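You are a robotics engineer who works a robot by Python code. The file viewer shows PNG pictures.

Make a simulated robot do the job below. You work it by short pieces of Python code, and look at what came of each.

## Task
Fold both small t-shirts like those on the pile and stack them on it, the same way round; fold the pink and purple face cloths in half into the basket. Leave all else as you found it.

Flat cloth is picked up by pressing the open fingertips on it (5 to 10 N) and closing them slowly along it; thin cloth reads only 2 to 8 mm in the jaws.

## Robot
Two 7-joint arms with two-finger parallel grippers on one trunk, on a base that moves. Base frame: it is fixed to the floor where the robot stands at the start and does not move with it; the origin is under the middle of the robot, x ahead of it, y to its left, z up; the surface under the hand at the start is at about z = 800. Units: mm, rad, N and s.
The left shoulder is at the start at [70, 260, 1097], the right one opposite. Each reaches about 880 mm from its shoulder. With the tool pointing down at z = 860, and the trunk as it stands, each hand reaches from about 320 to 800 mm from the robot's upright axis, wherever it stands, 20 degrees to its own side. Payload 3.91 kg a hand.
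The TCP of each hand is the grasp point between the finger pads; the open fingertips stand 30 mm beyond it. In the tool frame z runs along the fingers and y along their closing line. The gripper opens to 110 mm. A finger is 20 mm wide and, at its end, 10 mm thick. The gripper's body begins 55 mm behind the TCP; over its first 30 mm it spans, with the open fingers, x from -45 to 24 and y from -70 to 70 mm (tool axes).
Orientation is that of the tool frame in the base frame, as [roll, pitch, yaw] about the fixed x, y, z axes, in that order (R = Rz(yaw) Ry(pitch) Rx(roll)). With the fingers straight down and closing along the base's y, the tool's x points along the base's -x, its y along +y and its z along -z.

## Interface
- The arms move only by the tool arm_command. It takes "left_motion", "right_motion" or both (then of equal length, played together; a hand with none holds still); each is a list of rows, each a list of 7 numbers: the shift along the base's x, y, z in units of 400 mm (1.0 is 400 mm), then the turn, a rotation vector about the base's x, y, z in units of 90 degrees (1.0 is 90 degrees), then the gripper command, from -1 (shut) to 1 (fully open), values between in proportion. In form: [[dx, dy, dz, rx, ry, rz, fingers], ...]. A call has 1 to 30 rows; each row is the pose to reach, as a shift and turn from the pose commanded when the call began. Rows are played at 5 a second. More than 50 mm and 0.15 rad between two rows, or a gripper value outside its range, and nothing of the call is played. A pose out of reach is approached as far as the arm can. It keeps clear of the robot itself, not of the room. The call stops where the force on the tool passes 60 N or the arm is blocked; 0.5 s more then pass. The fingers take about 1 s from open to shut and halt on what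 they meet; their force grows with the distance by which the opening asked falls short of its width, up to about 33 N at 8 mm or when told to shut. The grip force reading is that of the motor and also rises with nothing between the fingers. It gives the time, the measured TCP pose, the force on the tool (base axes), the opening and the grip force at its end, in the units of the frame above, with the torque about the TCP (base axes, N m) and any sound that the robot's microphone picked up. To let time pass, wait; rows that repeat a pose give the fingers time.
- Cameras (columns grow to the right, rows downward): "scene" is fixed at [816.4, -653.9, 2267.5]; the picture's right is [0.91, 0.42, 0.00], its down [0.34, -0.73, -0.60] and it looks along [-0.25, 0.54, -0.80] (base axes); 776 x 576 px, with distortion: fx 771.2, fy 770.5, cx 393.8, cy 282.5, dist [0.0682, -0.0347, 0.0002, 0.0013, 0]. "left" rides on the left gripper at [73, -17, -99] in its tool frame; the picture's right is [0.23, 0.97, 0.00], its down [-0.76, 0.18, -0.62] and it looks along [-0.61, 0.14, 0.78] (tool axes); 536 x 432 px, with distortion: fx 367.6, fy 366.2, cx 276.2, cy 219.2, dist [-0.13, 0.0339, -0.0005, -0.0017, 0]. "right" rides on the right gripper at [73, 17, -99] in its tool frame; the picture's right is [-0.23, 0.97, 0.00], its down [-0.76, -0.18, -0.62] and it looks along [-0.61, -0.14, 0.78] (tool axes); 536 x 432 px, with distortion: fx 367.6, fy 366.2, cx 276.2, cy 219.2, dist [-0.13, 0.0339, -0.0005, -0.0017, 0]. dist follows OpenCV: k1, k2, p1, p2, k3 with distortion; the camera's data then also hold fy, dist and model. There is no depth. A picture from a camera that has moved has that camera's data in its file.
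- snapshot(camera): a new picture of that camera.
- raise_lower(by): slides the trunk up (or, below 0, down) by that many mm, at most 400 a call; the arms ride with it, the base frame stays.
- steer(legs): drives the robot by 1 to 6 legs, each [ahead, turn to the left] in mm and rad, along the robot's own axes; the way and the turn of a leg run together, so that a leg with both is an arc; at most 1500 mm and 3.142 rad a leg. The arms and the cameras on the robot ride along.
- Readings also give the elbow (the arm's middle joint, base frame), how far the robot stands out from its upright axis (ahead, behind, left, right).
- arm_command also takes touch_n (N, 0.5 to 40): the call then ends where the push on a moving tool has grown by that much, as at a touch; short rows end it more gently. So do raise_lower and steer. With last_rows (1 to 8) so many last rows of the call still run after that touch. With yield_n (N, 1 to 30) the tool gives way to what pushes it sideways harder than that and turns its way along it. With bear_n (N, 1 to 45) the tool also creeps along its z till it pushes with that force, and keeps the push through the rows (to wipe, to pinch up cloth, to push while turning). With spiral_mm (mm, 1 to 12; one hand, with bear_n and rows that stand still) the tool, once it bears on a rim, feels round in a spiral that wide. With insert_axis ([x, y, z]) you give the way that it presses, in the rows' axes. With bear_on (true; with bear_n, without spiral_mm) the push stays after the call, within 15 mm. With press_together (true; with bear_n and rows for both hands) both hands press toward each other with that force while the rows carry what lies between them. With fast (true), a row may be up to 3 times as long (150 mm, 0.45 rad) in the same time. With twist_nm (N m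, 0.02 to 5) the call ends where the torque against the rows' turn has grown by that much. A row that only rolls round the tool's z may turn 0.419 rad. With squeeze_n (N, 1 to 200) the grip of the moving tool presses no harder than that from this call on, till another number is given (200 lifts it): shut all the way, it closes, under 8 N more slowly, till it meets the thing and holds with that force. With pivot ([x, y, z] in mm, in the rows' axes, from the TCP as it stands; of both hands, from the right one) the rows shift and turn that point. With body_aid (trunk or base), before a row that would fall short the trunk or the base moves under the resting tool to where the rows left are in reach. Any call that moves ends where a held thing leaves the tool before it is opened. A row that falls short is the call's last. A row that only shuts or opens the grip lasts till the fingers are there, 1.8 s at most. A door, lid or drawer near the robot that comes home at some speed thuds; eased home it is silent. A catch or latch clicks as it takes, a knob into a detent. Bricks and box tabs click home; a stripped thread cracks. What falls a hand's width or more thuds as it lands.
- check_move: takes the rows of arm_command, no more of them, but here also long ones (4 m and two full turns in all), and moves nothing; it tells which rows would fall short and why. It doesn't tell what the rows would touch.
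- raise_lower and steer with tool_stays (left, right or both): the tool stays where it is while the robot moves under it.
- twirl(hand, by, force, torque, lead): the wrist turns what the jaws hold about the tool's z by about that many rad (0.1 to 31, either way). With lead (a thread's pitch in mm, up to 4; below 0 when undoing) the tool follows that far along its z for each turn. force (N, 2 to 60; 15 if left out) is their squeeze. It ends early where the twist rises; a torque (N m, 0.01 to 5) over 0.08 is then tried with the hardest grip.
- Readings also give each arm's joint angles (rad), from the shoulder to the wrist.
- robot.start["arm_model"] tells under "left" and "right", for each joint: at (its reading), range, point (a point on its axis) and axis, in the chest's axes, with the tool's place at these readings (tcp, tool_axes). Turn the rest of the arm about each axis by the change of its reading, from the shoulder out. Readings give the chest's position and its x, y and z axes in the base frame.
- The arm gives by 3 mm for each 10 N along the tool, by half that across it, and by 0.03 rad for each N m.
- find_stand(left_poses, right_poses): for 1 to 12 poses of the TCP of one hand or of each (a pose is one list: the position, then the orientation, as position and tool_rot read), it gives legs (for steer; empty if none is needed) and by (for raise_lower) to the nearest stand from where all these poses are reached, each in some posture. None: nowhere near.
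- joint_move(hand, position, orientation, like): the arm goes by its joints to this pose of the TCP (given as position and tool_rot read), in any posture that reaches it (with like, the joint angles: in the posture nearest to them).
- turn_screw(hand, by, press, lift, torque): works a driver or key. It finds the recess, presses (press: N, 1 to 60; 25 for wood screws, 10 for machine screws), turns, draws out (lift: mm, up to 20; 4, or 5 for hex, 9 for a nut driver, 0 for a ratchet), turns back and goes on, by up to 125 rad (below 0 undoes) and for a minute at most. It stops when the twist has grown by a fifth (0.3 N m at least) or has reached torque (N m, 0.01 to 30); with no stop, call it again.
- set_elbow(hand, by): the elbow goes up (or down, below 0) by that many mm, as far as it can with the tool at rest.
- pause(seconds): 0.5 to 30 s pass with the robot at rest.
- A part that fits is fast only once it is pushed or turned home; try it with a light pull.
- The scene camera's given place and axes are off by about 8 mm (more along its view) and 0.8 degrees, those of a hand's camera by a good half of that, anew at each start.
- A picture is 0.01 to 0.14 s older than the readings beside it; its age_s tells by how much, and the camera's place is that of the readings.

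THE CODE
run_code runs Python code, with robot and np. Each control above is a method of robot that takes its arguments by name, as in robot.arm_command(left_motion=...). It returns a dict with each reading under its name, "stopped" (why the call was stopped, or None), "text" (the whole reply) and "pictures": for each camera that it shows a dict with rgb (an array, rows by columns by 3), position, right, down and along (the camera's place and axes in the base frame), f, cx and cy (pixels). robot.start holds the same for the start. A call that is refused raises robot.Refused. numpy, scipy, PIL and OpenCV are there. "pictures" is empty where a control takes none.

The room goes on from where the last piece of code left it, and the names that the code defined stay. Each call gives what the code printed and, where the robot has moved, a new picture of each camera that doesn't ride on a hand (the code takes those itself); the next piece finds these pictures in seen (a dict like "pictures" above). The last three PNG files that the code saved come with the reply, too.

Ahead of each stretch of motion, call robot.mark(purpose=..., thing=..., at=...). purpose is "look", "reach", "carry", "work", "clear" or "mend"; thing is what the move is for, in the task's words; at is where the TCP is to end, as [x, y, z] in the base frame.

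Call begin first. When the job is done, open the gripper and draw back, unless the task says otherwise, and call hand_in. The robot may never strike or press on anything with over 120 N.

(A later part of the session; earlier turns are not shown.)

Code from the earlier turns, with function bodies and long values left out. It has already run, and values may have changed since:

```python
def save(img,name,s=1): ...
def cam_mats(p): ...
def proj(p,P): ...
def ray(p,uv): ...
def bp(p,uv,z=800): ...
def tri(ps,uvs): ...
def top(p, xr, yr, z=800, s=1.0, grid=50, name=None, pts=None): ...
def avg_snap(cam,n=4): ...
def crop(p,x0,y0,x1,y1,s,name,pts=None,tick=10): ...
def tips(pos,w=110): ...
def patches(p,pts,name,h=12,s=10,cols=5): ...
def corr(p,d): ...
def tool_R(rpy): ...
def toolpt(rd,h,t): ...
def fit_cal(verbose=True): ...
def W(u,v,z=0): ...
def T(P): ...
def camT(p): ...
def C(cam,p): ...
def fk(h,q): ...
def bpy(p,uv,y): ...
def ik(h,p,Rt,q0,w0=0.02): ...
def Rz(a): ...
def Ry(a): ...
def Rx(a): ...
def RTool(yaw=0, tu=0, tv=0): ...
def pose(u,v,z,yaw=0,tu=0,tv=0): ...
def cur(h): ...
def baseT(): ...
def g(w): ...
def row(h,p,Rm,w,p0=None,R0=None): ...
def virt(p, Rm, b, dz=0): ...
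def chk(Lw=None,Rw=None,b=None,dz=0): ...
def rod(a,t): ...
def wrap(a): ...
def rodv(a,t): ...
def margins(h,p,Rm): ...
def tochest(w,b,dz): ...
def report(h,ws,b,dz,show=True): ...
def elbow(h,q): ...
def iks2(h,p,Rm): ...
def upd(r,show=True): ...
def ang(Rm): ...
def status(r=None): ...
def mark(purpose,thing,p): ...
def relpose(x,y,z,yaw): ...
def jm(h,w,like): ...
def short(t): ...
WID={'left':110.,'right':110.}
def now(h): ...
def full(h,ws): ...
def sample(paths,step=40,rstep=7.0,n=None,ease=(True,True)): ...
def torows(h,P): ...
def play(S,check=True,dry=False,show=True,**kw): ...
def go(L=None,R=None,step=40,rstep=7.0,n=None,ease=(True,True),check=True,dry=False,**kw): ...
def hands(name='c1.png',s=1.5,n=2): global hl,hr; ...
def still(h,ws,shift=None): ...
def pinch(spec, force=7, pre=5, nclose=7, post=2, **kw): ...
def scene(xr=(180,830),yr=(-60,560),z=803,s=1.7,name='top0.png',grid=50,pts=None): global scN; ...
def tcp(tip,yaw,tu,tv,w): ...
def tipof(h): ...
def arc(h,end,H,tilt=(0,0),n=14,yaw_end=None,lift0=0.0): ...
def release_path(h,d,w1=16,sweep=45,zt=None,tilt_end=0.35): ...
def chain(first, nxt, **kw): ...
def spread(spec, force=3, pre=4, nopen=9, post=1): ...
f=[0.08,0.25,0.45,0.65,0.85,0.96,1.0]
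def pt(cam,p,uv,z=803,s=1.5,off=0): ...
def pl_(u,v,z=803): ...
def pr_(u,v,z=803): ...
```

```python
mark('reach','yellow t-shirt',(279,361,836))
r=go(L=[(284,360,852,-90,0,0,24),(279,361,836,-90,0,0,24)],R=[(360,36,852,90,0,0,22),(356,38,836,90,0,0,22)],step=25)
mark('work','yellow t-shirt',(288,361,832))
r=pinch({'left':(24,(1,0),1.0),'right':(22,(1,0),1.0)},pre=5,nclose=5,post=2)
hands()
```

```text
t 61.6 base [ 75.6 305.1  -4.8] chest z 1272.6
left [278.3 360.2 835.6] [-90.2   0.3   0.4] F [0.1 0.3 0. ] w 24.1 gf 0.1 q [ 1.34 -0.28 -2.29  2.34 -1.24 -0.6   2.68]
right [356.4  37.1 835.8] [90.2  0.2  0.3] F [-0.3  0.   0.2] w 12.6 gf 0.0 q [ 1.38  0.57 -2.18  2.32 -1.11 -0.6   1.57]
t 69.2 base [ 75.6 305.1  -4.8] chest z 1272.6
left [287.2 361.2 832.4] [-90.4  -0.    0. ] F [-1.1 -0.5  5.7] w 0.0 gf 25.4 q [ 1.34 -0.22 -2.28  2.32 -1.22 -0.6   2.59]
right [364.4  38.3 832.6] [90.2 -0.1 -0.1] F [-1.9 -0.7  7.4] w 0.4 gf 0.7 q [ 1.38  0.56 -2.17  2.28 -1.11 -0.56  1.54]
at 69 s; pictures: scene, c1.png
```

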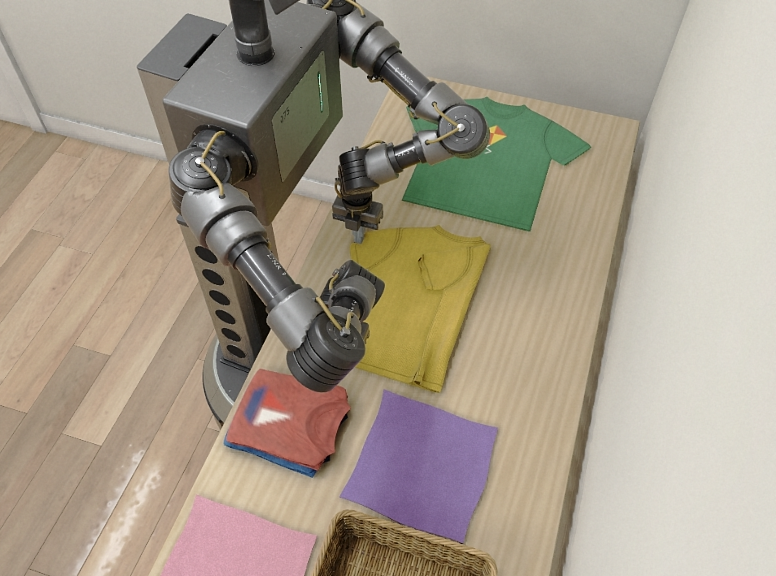

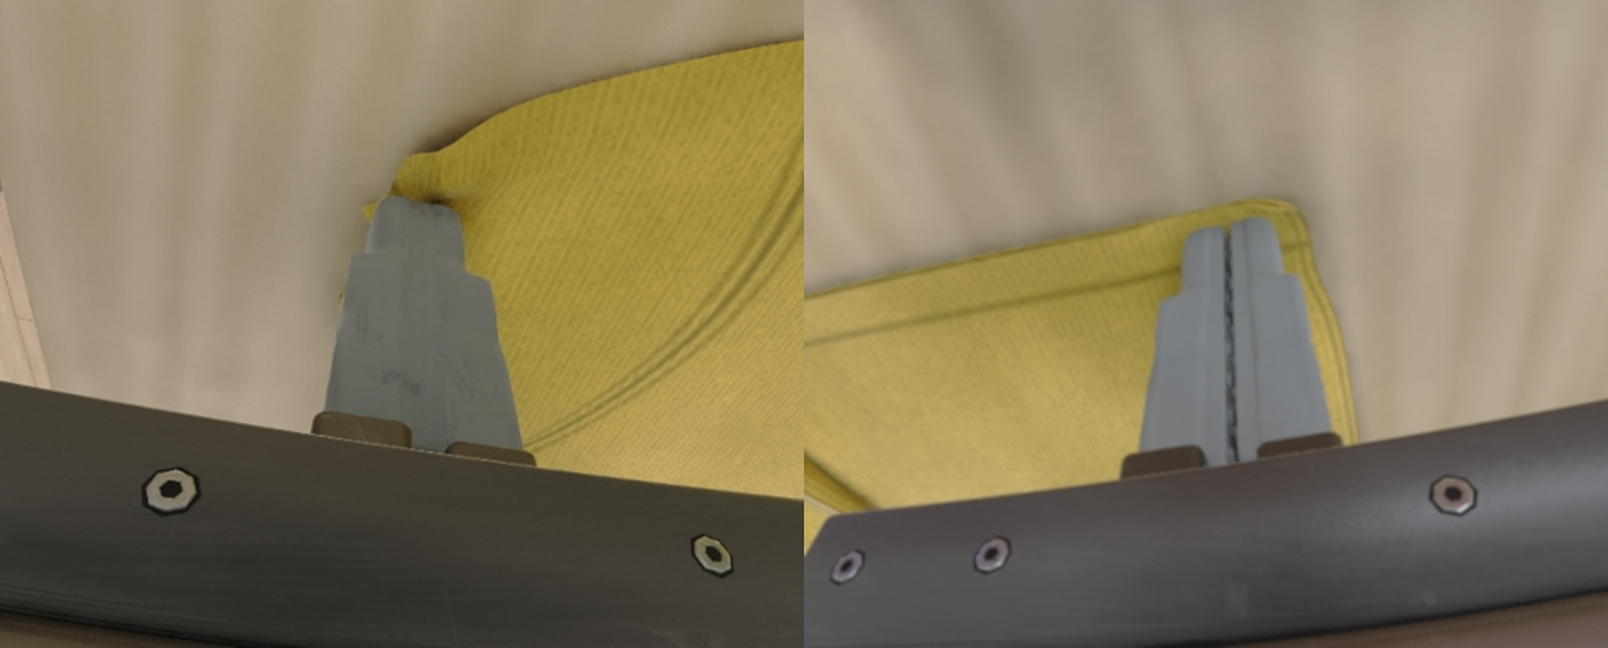

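```python
def quant(h,P):
    # the opening is only changed in steps of 4 mm or more
    P=np.array(P); w=P[:,6].copy(); last=WID[h]; n=len(w)
    for i in range(n):
        j=i
        # value that the opening settles at next
        while j+1<n and abs(w[j+1]-w[j])>1e-6 and np.sign(w[j+1]-w[j])==np.sign(w[i]-last): j+=1
        tgt=w[j]
        if abs(w[i]-last)>=4:
            last=tgt if abs(tgt-w[i])<4 else w[i]
        elif abs(tgt-last)>=3 and abs(tgt-w[i])<1e-6: last=tgt
        P[i,6]=last
    return P
_play=play
def play(S,check=True,dry=False,show=True,**kw):
    return _play({h:quant(h,P) for h,P in S.items()},check,dry,show,**kw)
mark('mend','yellow t-shirt',(290,358,840))
S={'left':np.array([(287,361,839,-90,0,0,0),(288,360,842,-90,0,0,0),(289,358,842,-90,0,0,34),(289,358,840,-90,0,0,34)],float),
   'right':np.array([(364,38,839,90,0,0,0),(365,38,842,90,0,0,0),(367,38,842,90,0,0,30),(367,38,840,90,0,0,30)],float)}
r=play(S); hands()
```

```text
t 70.3 base [ 75.6 305.1  -4.8] chest z 1272.6
left [290.5 357.2 838.2] [-89.7   0.2   0.1] F [ 0.2 -0.  -0.3] w 33.8 gf 0.0 q [ 1.36 -0.24 -2.26  2.32 -1.23 -0.58  2.62]
right [368.   37.4 837.3] [89.7  0.2  0.3] F [-0.1  0.   0.1] w 29.9 gf 0.0 q [ 1.39  0.58 -2.16  2.29 -1.11 -0.56  1.55]
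at 70 s; pictures: scene, c1.png
```

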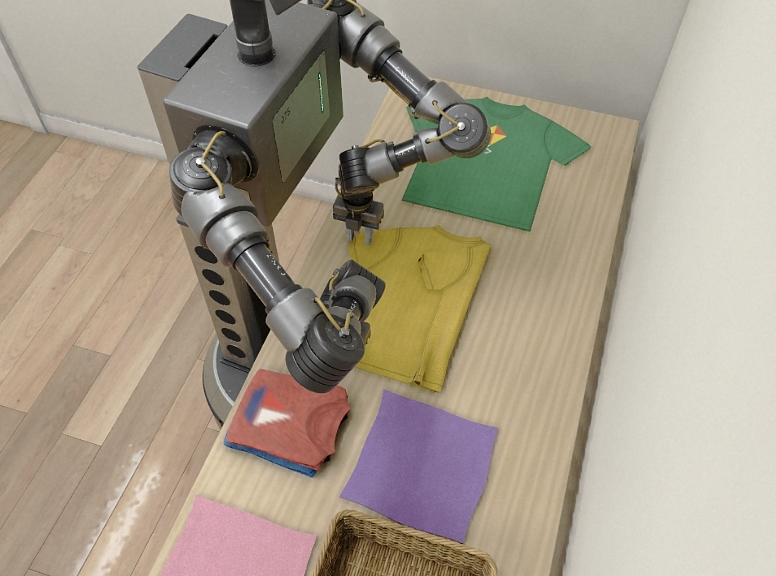

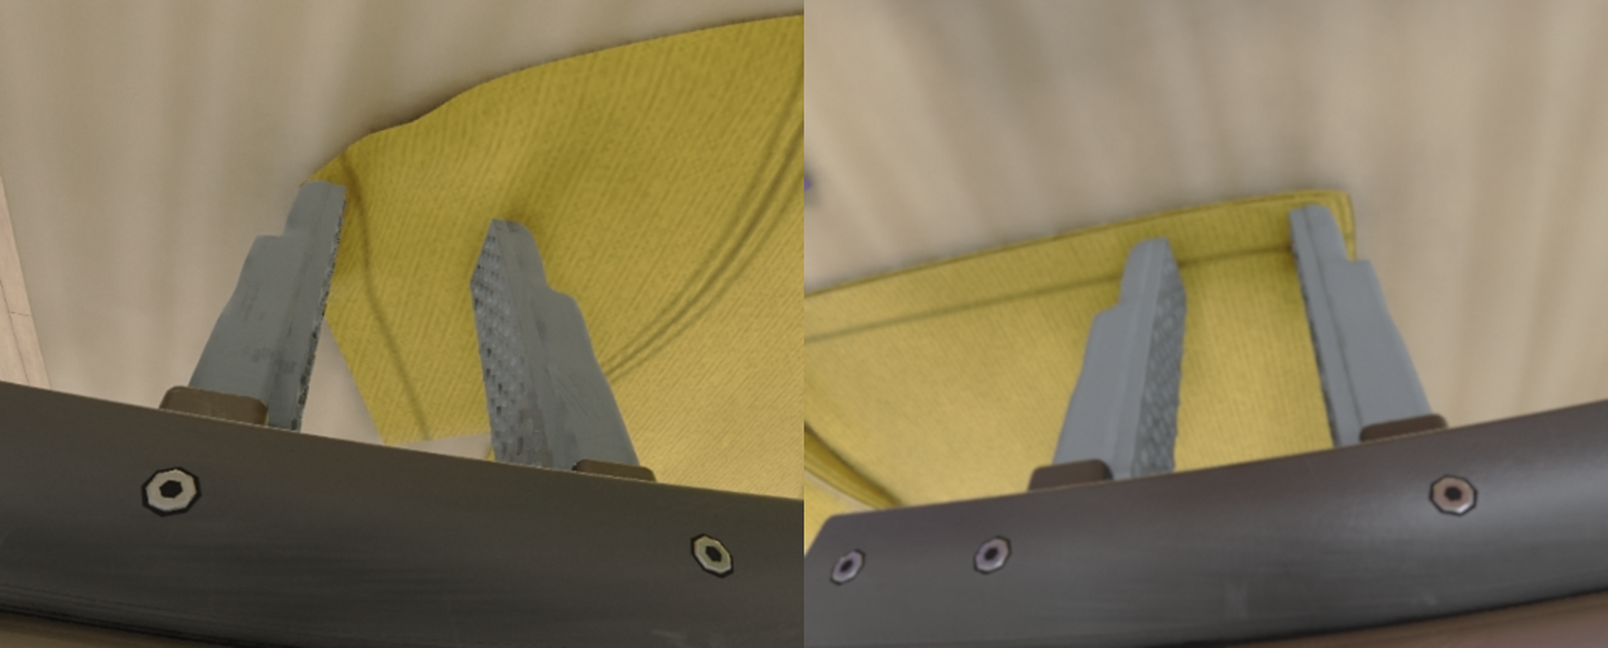

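```python
def pinch(spec,force=7,pre=5,nclose=7,post=2,**kw):
    # spec[h]=(inward unit direction (u,v), share of half opening that the TCP follows, first shift (u,v))
    args={}
    for h,(d,k,s0) in spec.items():
        w0=WID[h]
        ws=[w0]*pre+list(np.linspace(w0,0,nclose+1)[1:])+[0]*post
        sh=[np.r_[np.array(s0)+np.array(d)*k*(w0-max(w,4))/2,0] for w in ws]
        args[h+'_motion']=still(h,ws,sh)
    r=robot.arm_command(**args,bear_n=force,**kw)
    for h in spec: WID[h]=0.
    upd(r); return r
mark('work','yellow t-shirt',(304,354,832))
r=pinch({'left':((1,0),0.7,(3,-4)),'right':((1,0),0.7,(0,0))},pre=6,nclose=7)
hands(); scene();
```

```text
t 78.2 base [ 75.6 305.1  -4.8] chest z 1272.6
left [302.3 353.9 832.4] [-89.8   0.3  -0.1] F [-0.9 -0.1  6.4] w 4.7 gf 4.7 q [ 1.35 -0.19 -2.25  2.28 -1.2  -0.57  2.53]
right [376.2  37.7 832.6] [89.9  0.2  0.1] F [-0.2 -0.9  6.3] w 5.0 gf 7.6 q [ 1.38  0.58 -2.15  2.26 -1.11 -0.55  1.51]
at 78 s; pictures: scene, c1.png, top0.png
```

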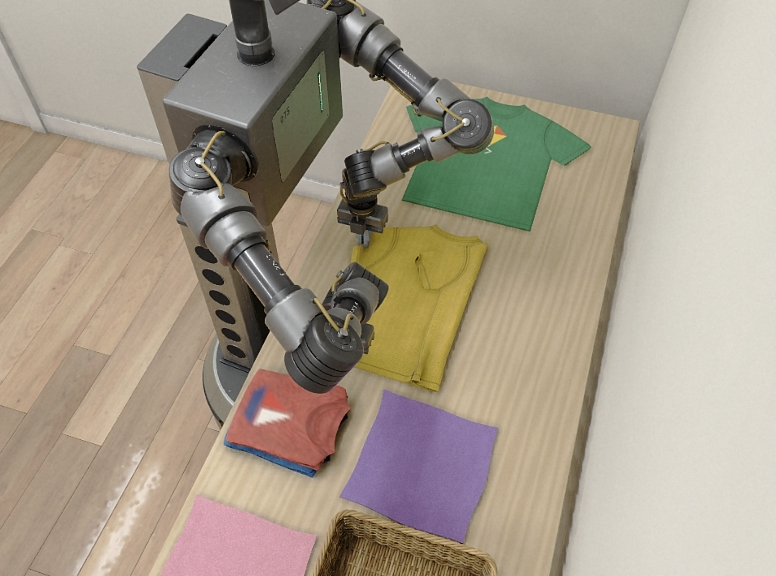

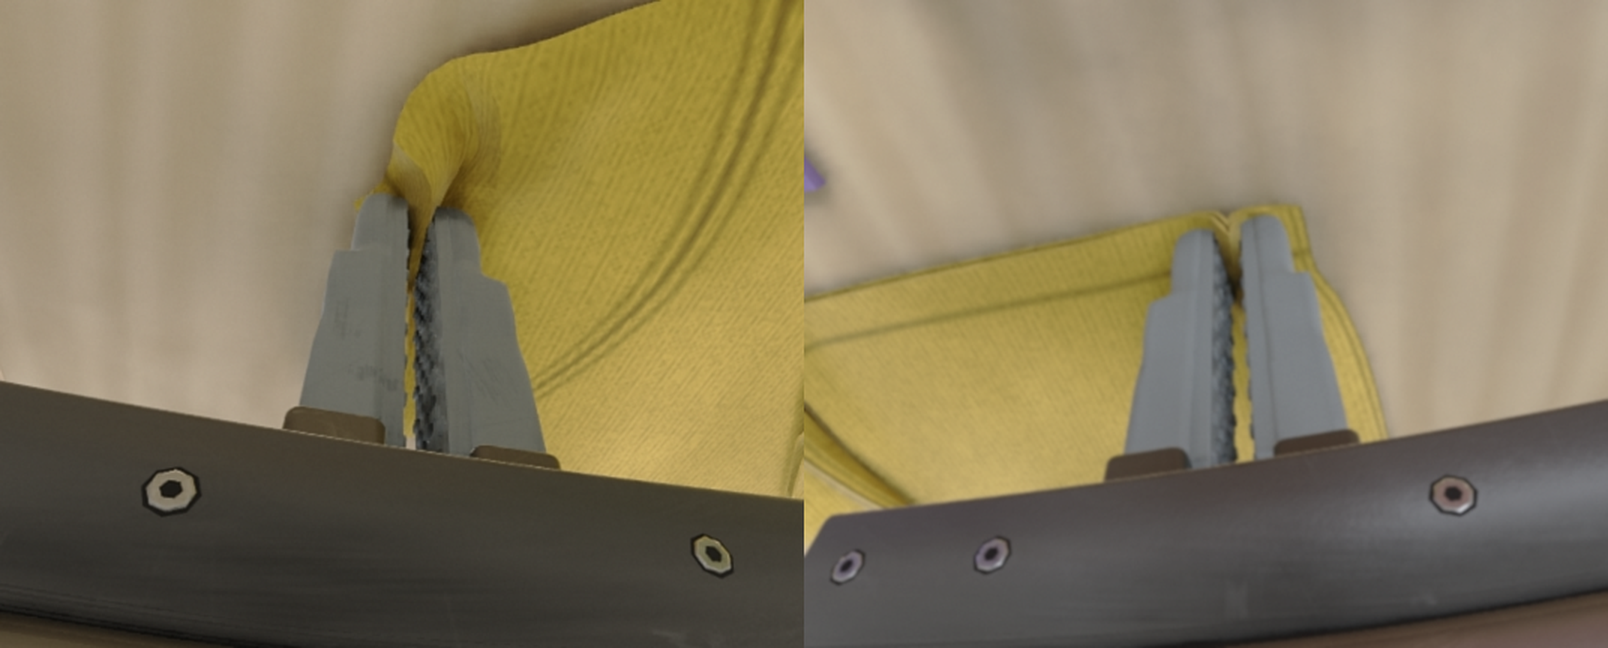

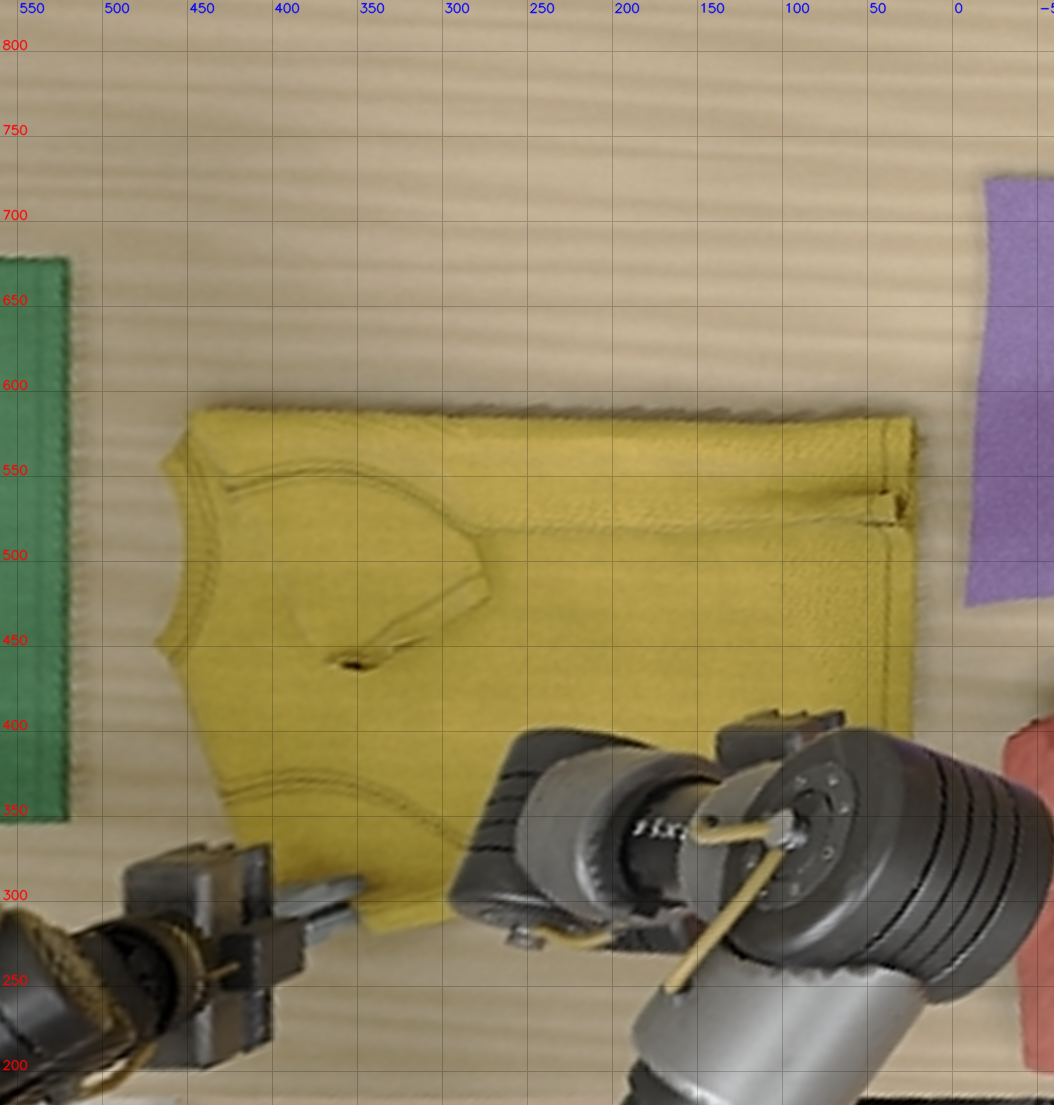

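```python
SL=arc('left',(504,352,818),66,(-35,0),15); SR=arc('right',(431,38,815),17,(-38,0),15)
mark('work','yellow t-shirt',SL[-1])
r=play({'left':SL,'right':SR})
hands(); scene();
```

```text
t 81.8 base [ 75.6 305.1  -4.8] chest z 1271.5
left [522.6 351.9 840.4] [-90.4 -34.9   0.3] F [-0.2  0.  -0.3] w 4.3 gf 4.5 q [ 1.46  0.01 -2.24  1.21 -1.07  0.71  1.29]
right [450.6  37.9 836.2] [ 89.6 -38.1   0.4] F [-0.1 -0.3  0.3] w 5.0 gf 6.9 q [ 1.43  0.33 -2.17  1.45 -1.27  0.51  0.98]
at 82 s; pictures: scene, c1.png, top0.png
```

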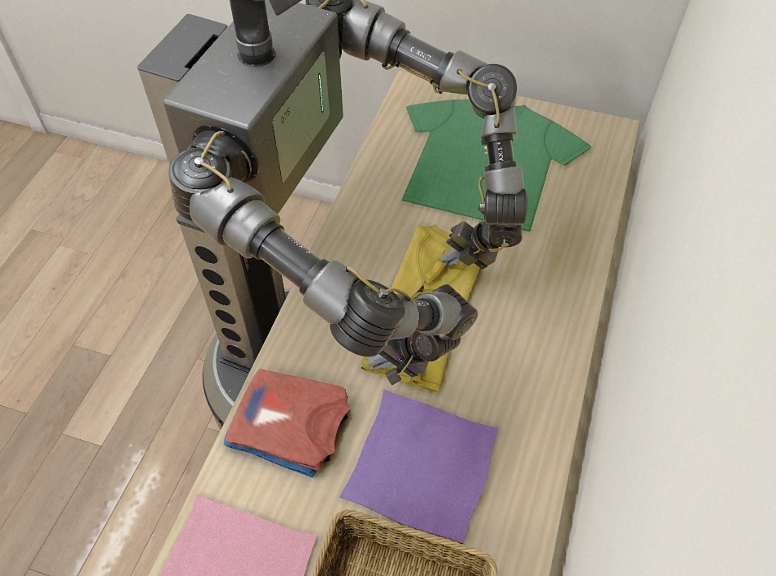

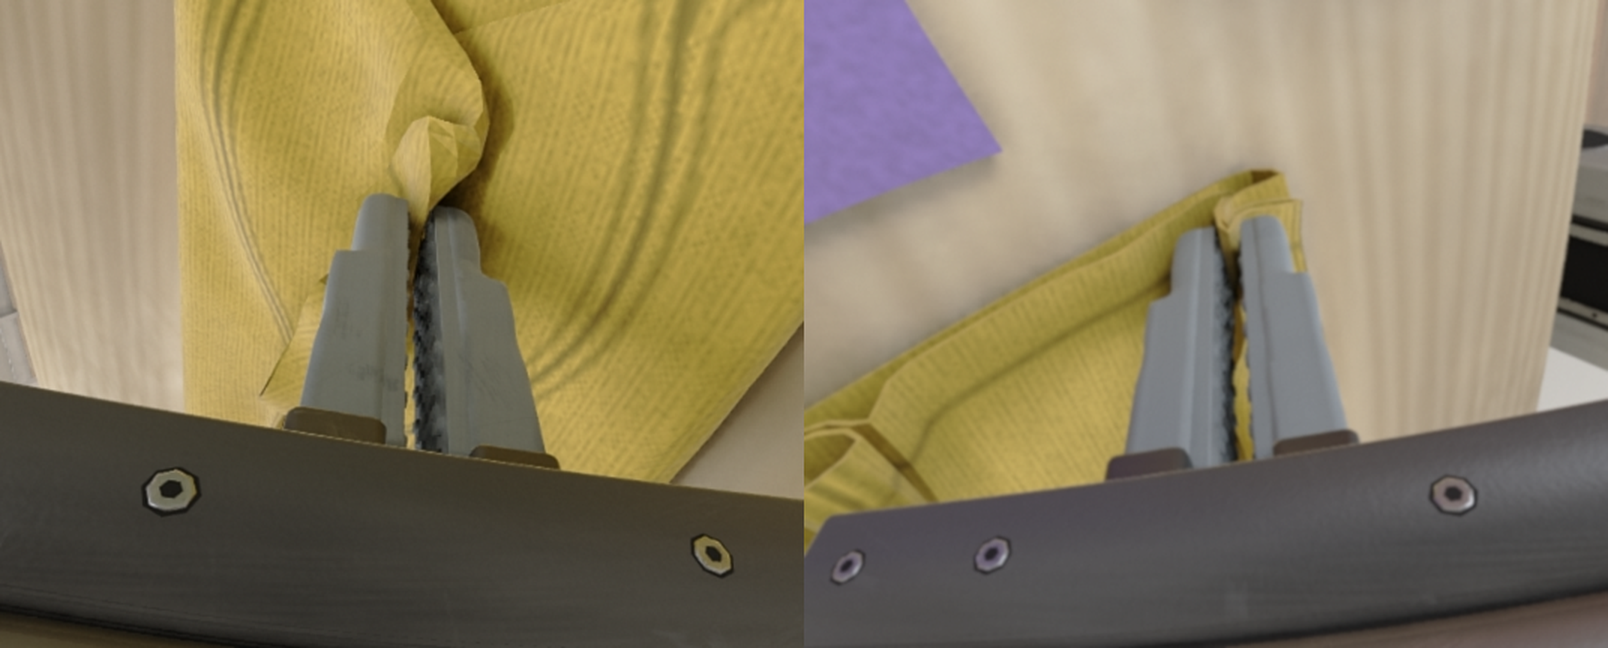

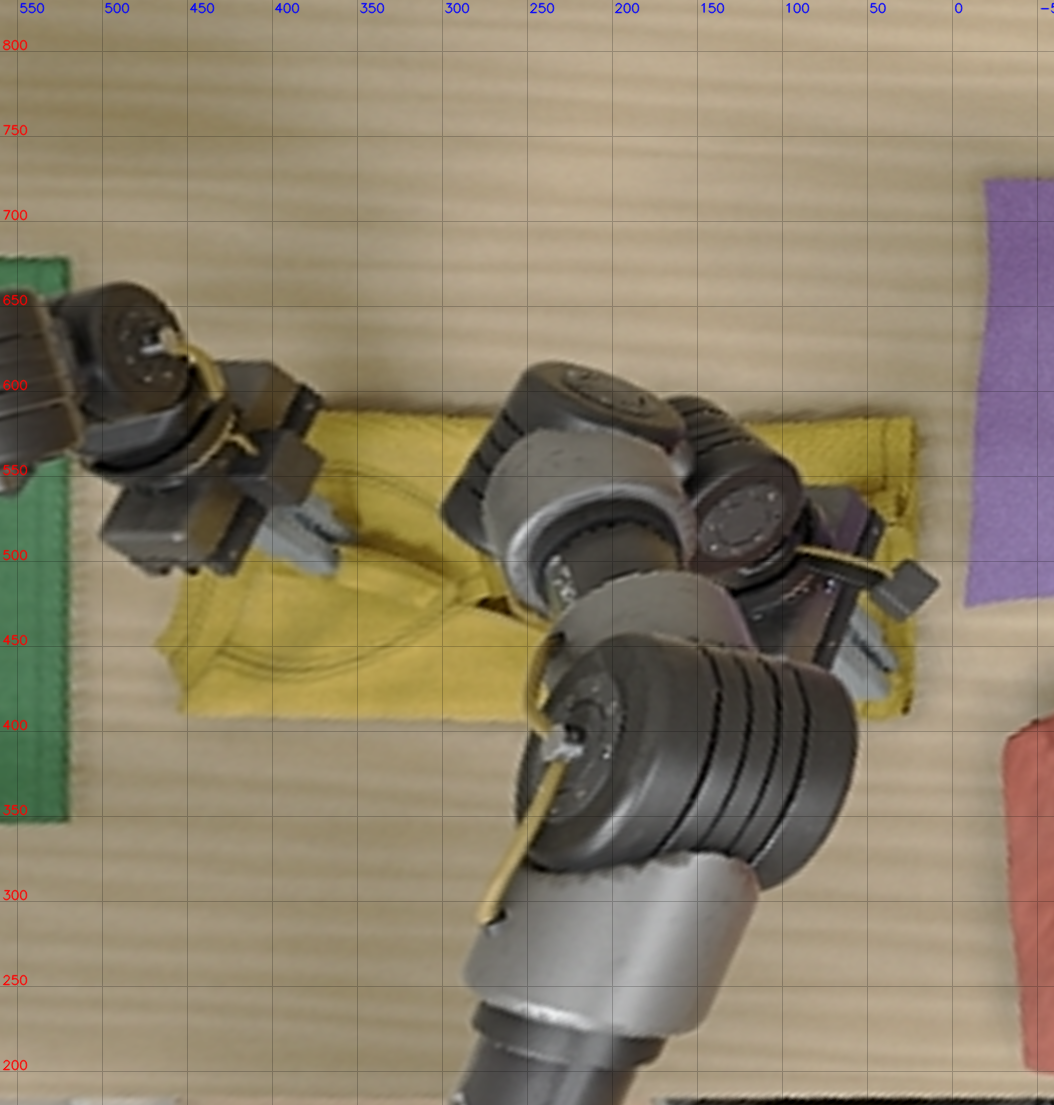

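```python
def release_path(h,d,w1=18,sweep=45,zt=None,tilt_end=0.35):
    a=now(h);t=tipof(h);d=np.array([*d,0.]);zt=t[2]+2 if zt is None else zt
    out=[]
    for s,k,w in((0.0,1,w1),(0.0,0.92,w1),(0.05,0.8,w1),(0.25,0.65,w1),(0.6,0.5,w1),(1.0,tilt_end,w1)):
        p=t+d*sweep*s;p[2]=zt
        out.append(tcp(p,a[3],a[4]*k,a[5]*k,w))
    return np.array(out)
F={'left':release_path('left',(1,0),zt=819,w1=20),'right':release_path('right',(1,0),zt=815,w1=20,sweep=50)}
S=chain(F,{'left':[(585,356,885,-95,-4,0,20),(590,380,960,-130,0,0,34)],'right':[(500,40,880,95,-4,0,20),(470,80,960,125,0,0,34)]},step=38)
mark('clear','yellow t-shirt',S['left'][-1])
r=play(S)
hands(); scene();
```

```text
t 85.1 base [ 75.6 305.1  -4.8] chest z 1271.6
left [590.3 380.1 959.8] [-129.6   -0.2    0. ] F [-0.1  0.1  0.3] w 34.6 gf 0.1 q [ 1.84  0.19 -2.21  1.77 -0.95  0.16  0.94]
right [469.3  80.  959.7] [125.2   0.3   0.1] F [-0.1 -0.1  0. ] w 33.8 gf 0.0 q [ 1.74  0.46 -2.02  2.21 -1.18 -0.1   0.99]
at 85 s; pictures: scene, c1.png, top0.png
```

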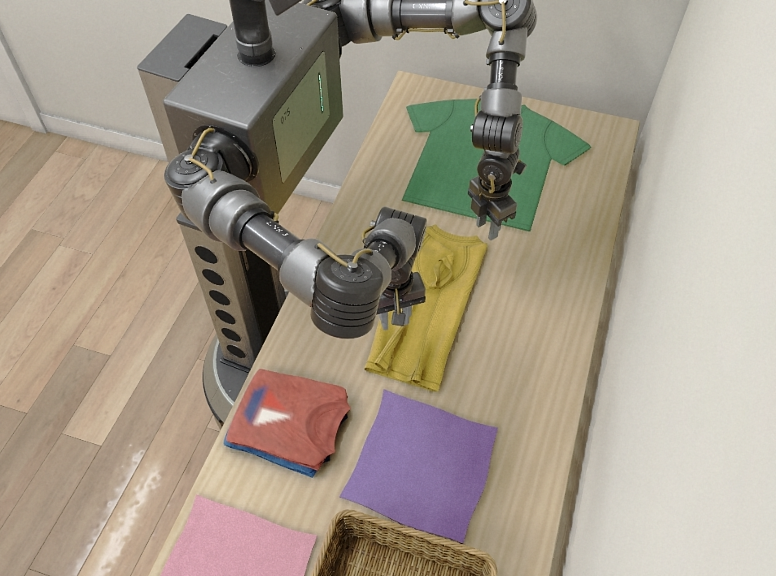

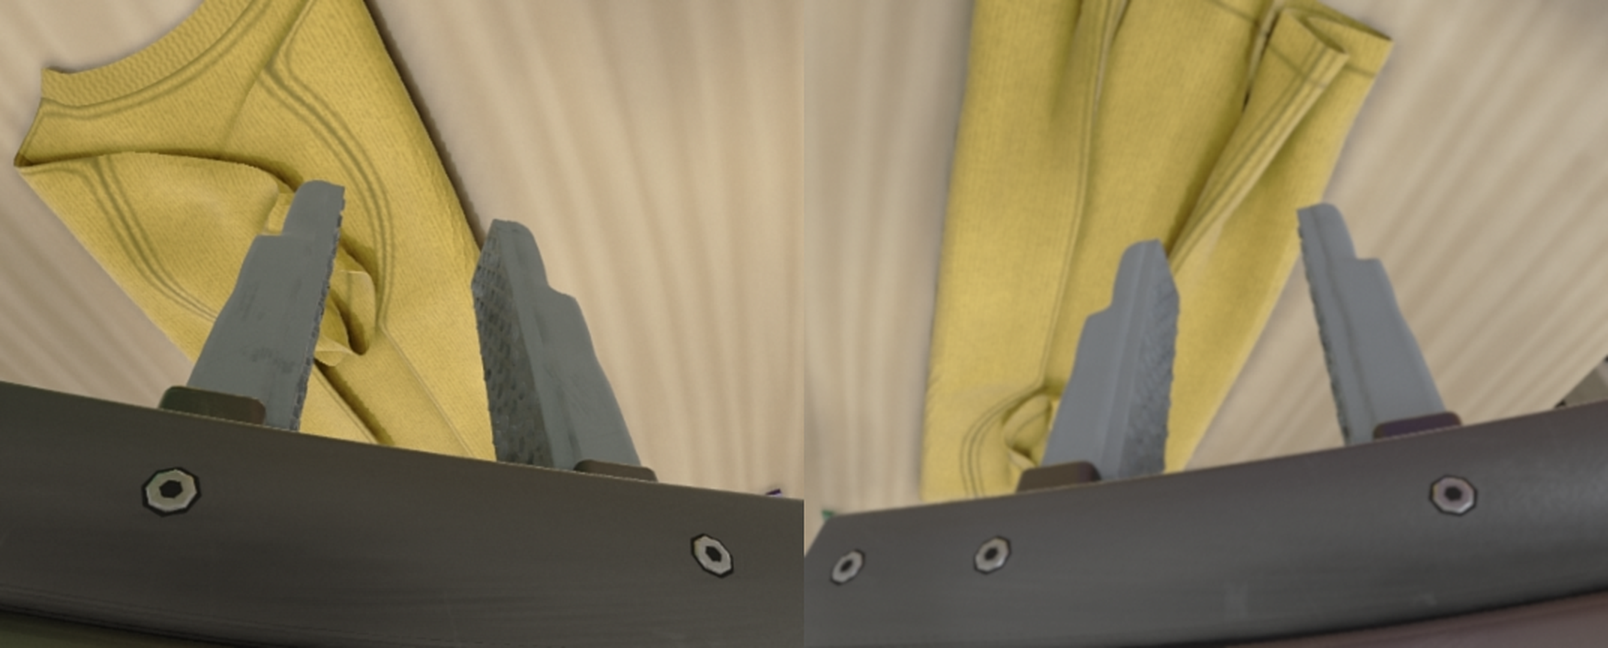

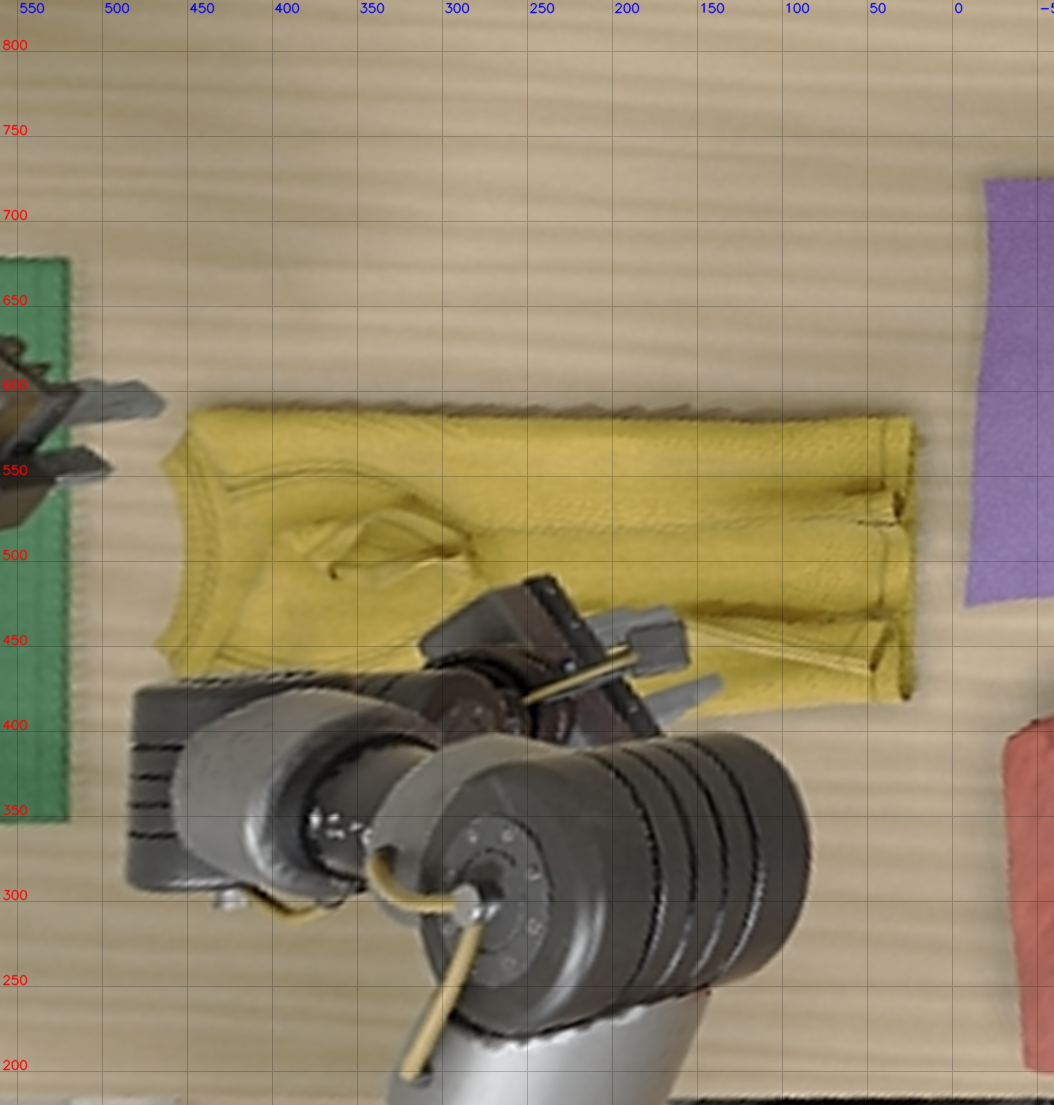

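```python
scN=avg_snap('scene',8)
crop(scN,355,215,505,400,6,'c2.png');
save(hl['rgb'][:300,:360],'c1.png',3)
save(hr['rgb'][:340,60:420],'c3.png',3)
```

```text
at 85 s; pictures: c2.png, c1.png, c3.png
```

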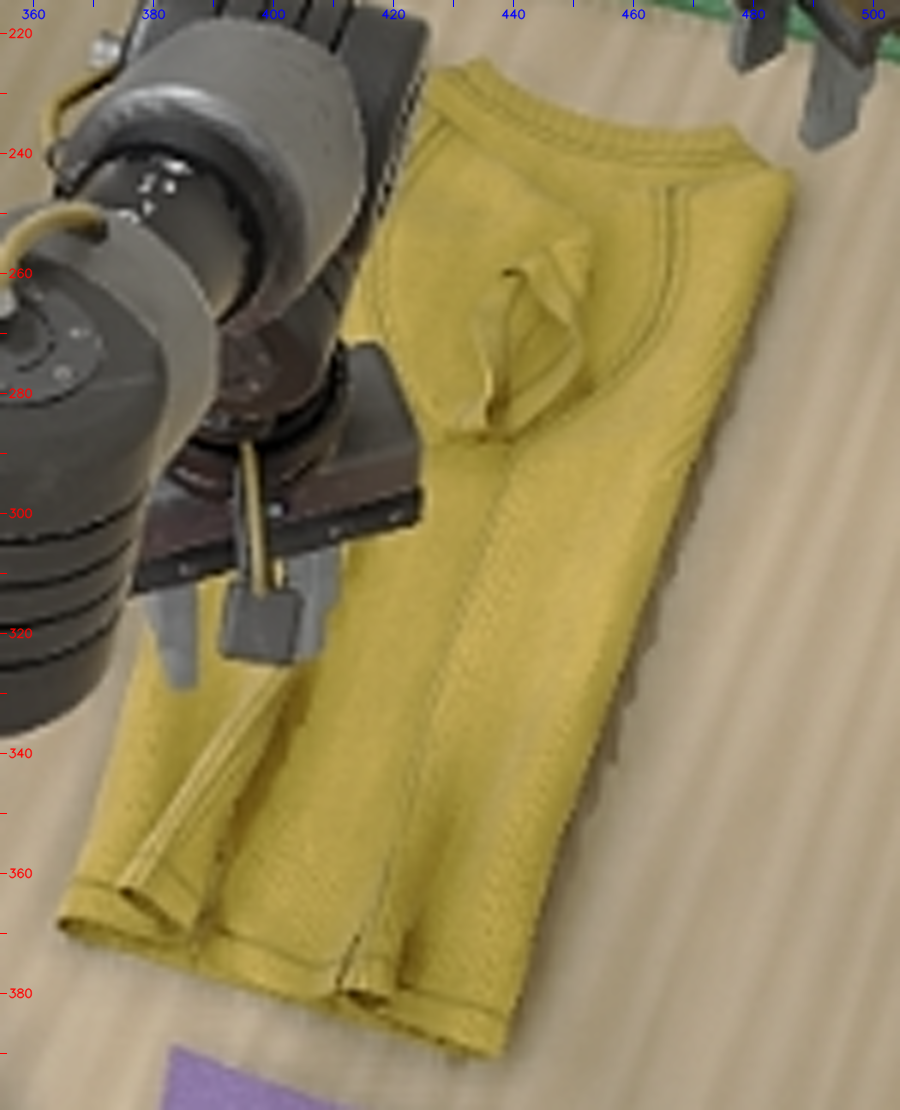

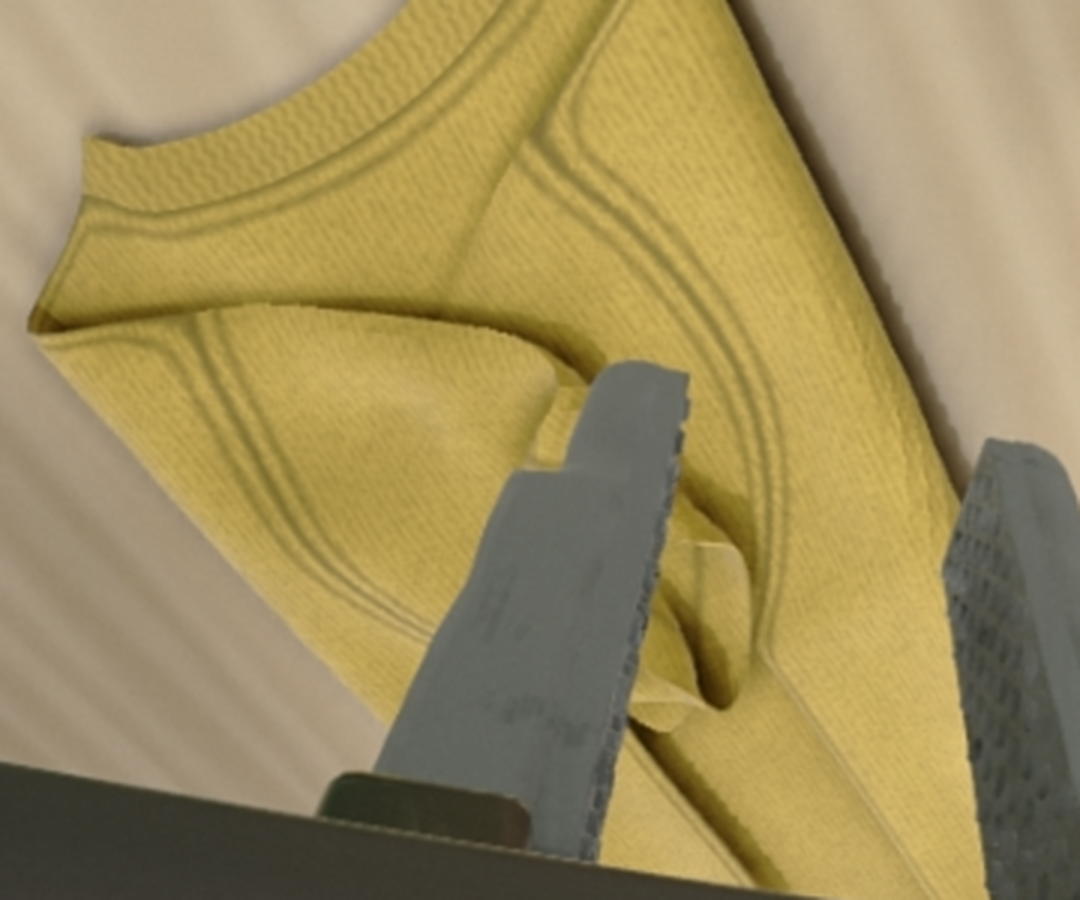

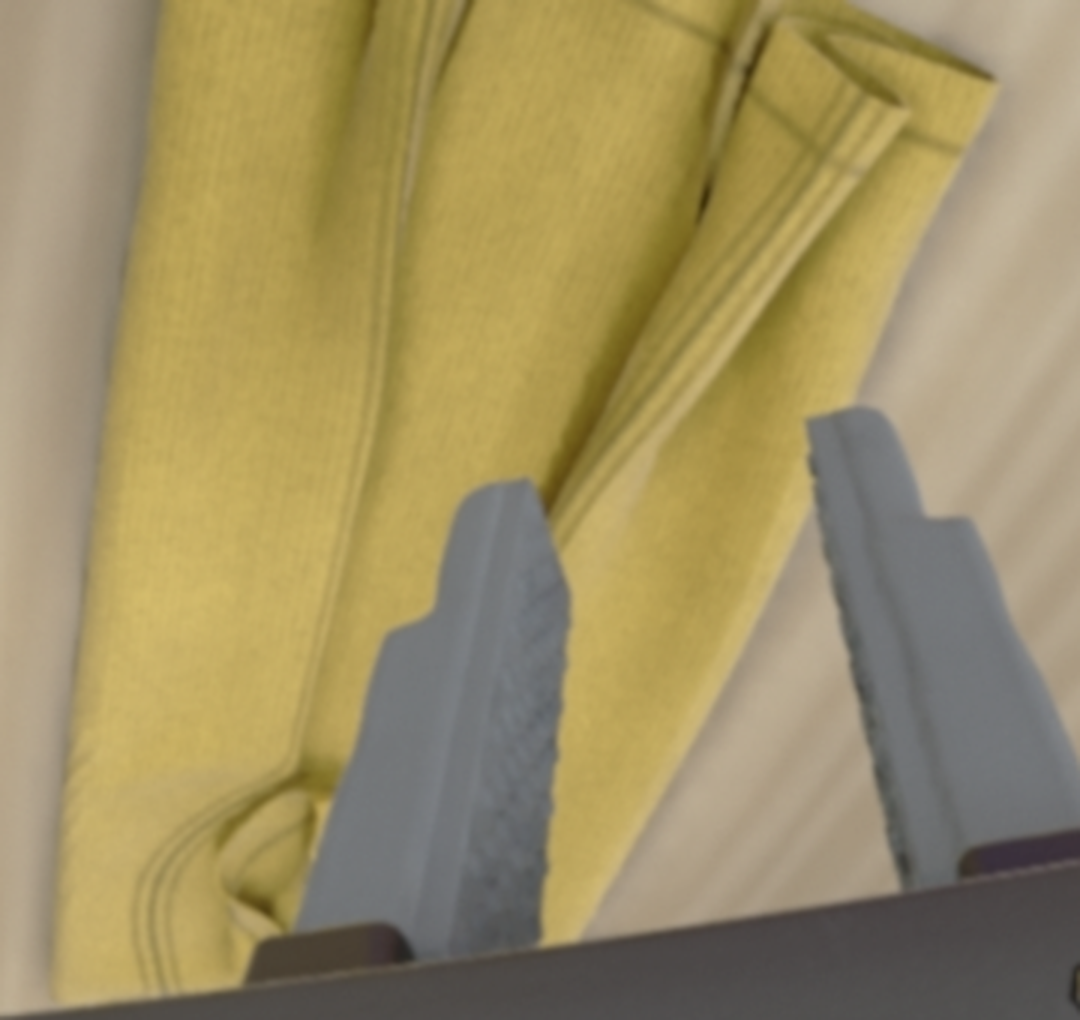

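```python
print('hem curl',tri([C('scene',scN),C('right',hr)],[(374.3,363),(361.5,34.5)]).round(1),'fold corner',tri([C('scene',scN),C('right',hr)],[(364,368.5),(392,26.5)]).round(1))
print('cuff',tri([C('scene',scN),C('left',hl)],[(451,271),(247,182)]).round(1), tri([C('scene',scN),C('left',hl)],[(437,288),(241,236)]).round(1),'shoulder corner',tri([C('scene',scN),C('left',hl)],[(433.7,224),(28,45)]).round(1))
```

```text
hem curl [439.5  35.  823.9] fold corner [419.3  24.5 806.6]
cuff [534.7 320.5 828.2] [508.9 271.7 820.5] shoulder corner [448.2 470.  799.5]
at 85 s; pictures: none, as the robot has not moved
```

```python
mark('mend','yellow t-shirt',(474,338,843))
r=go(L=[(490,345,900,-95,0,0,0),(472,338,862,-90,0,0,0),(474,338,843,-90,0,0,0)],R=[(428,48,900,95,0,0,0),(422,42,856,90,0,0,0),(436,42,842,90,0,0,0)],step=35)
hands()
```

```text
t 87.4 base [ 75.6 305.1  -4.8] chest z 1273.1
left [474.  337.8 842.2] [-90.    0.    0.2] F [-0.1  0.   0.2] w 0.0 gf 25.3 q [ 1.53  0.05 -2.19  1.89 -0.99 -0.22  1.87]
right [436.   41.3 841.6] [90.1 -0.5 -0. ] F [-0.3 -0.2  0.2] w 0.0 gf 25.9 q [ 1.46  0.55 -2.13  2.09 -1.07 -0.37  1.39]
at 87 s; pictures: scene, c1.png
```

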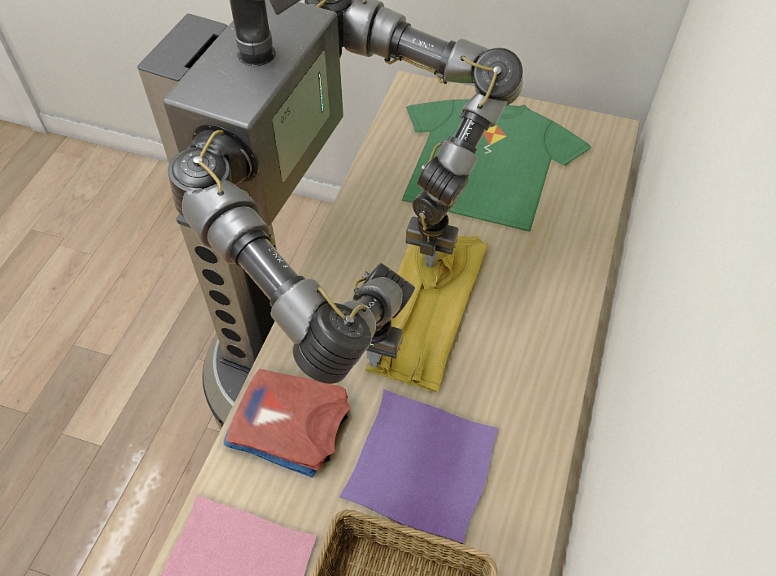

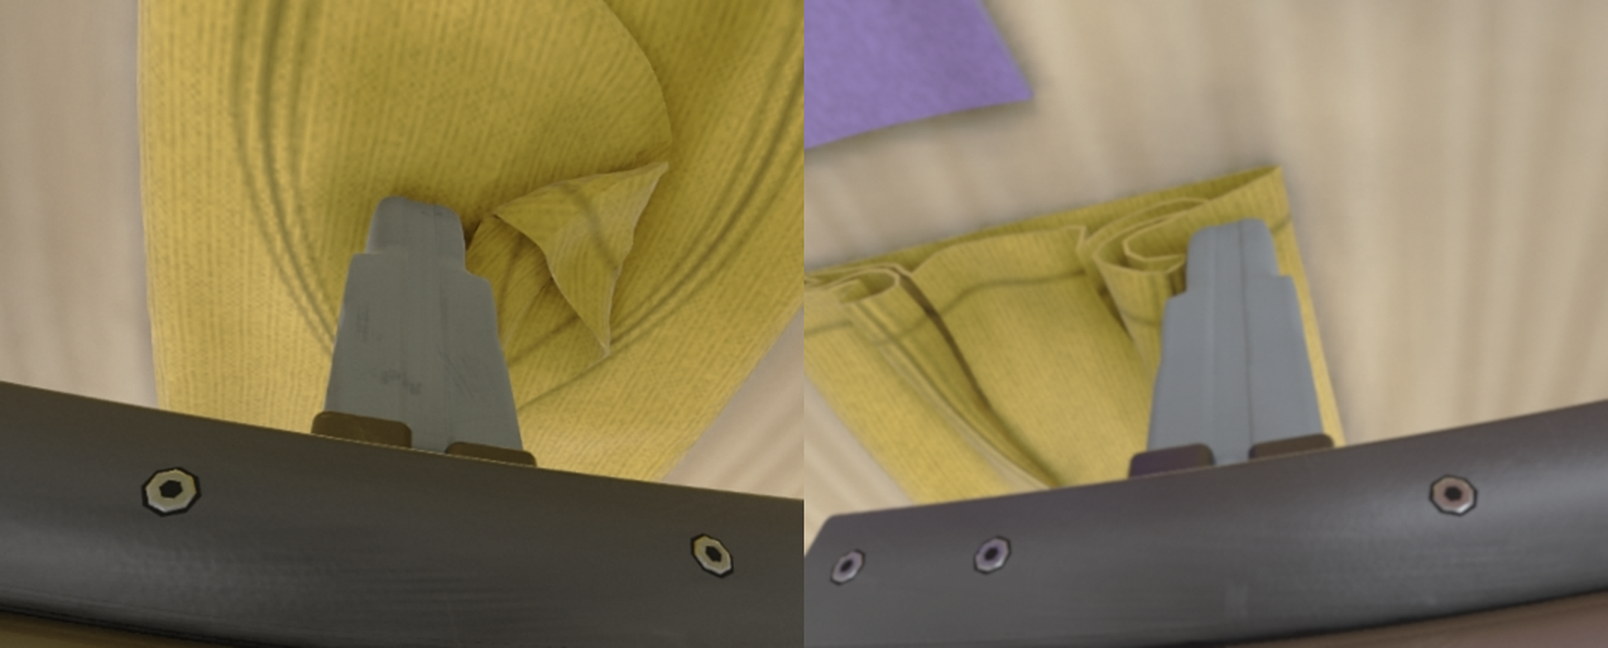

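```python
def spread(spec,force=3,pre=4,nopen=9,post=1,lean=2.2):
    # spec[h]=(first shift (u,v), direction of the moving finger (u,v), final opening)
    S={}
    for h,(s0,d,w1) in spec.items():
        a=now(h); w0=WID[h]; ws=[w0]*pre+list(np.linspace(w0,w1,nopen+1)[1:])+[w1]*post
        wl=ws[1:]+[w1]
        S[h]=np.array([np.r_[a[:2]+np.array(s0)+np.array(d)*(x-w0)/2,a[2],a[3],lean*d[0],lean*d[1],w] for x,w in zip(wl,ws)])
    return _play(S,check=False,bear_n=force)
mark('mend','yellow t-shirt',(510,338,837))
r=spread({'left':((0,0),(1,0),74),'right':((0,0),(1,0),54)},force=3,pre=5,nopen=9)
hands()
```

```text
t 90.9 base [ 75.6 305.1  -4.8] chest z 1273.1
left [510.6 338.  837.7] [-90.    2.2  -0.1] F [-0.1  0.2  3.3] w 73.8 gf 0.1 q [ 1.53  0.07 -2.19  1.79 -0.97 -0.21  1.77]
right [463.2  41.4 836.7] [89.9  2.4 -0. ] F [-0.3 -0.3  0.5] w 54.4 gf 0.1 q [ 1.45  0.55 -2.11  2.02 -1.05 -0.39  1.33]
at 91 s; pictures: scene, c1.png
```

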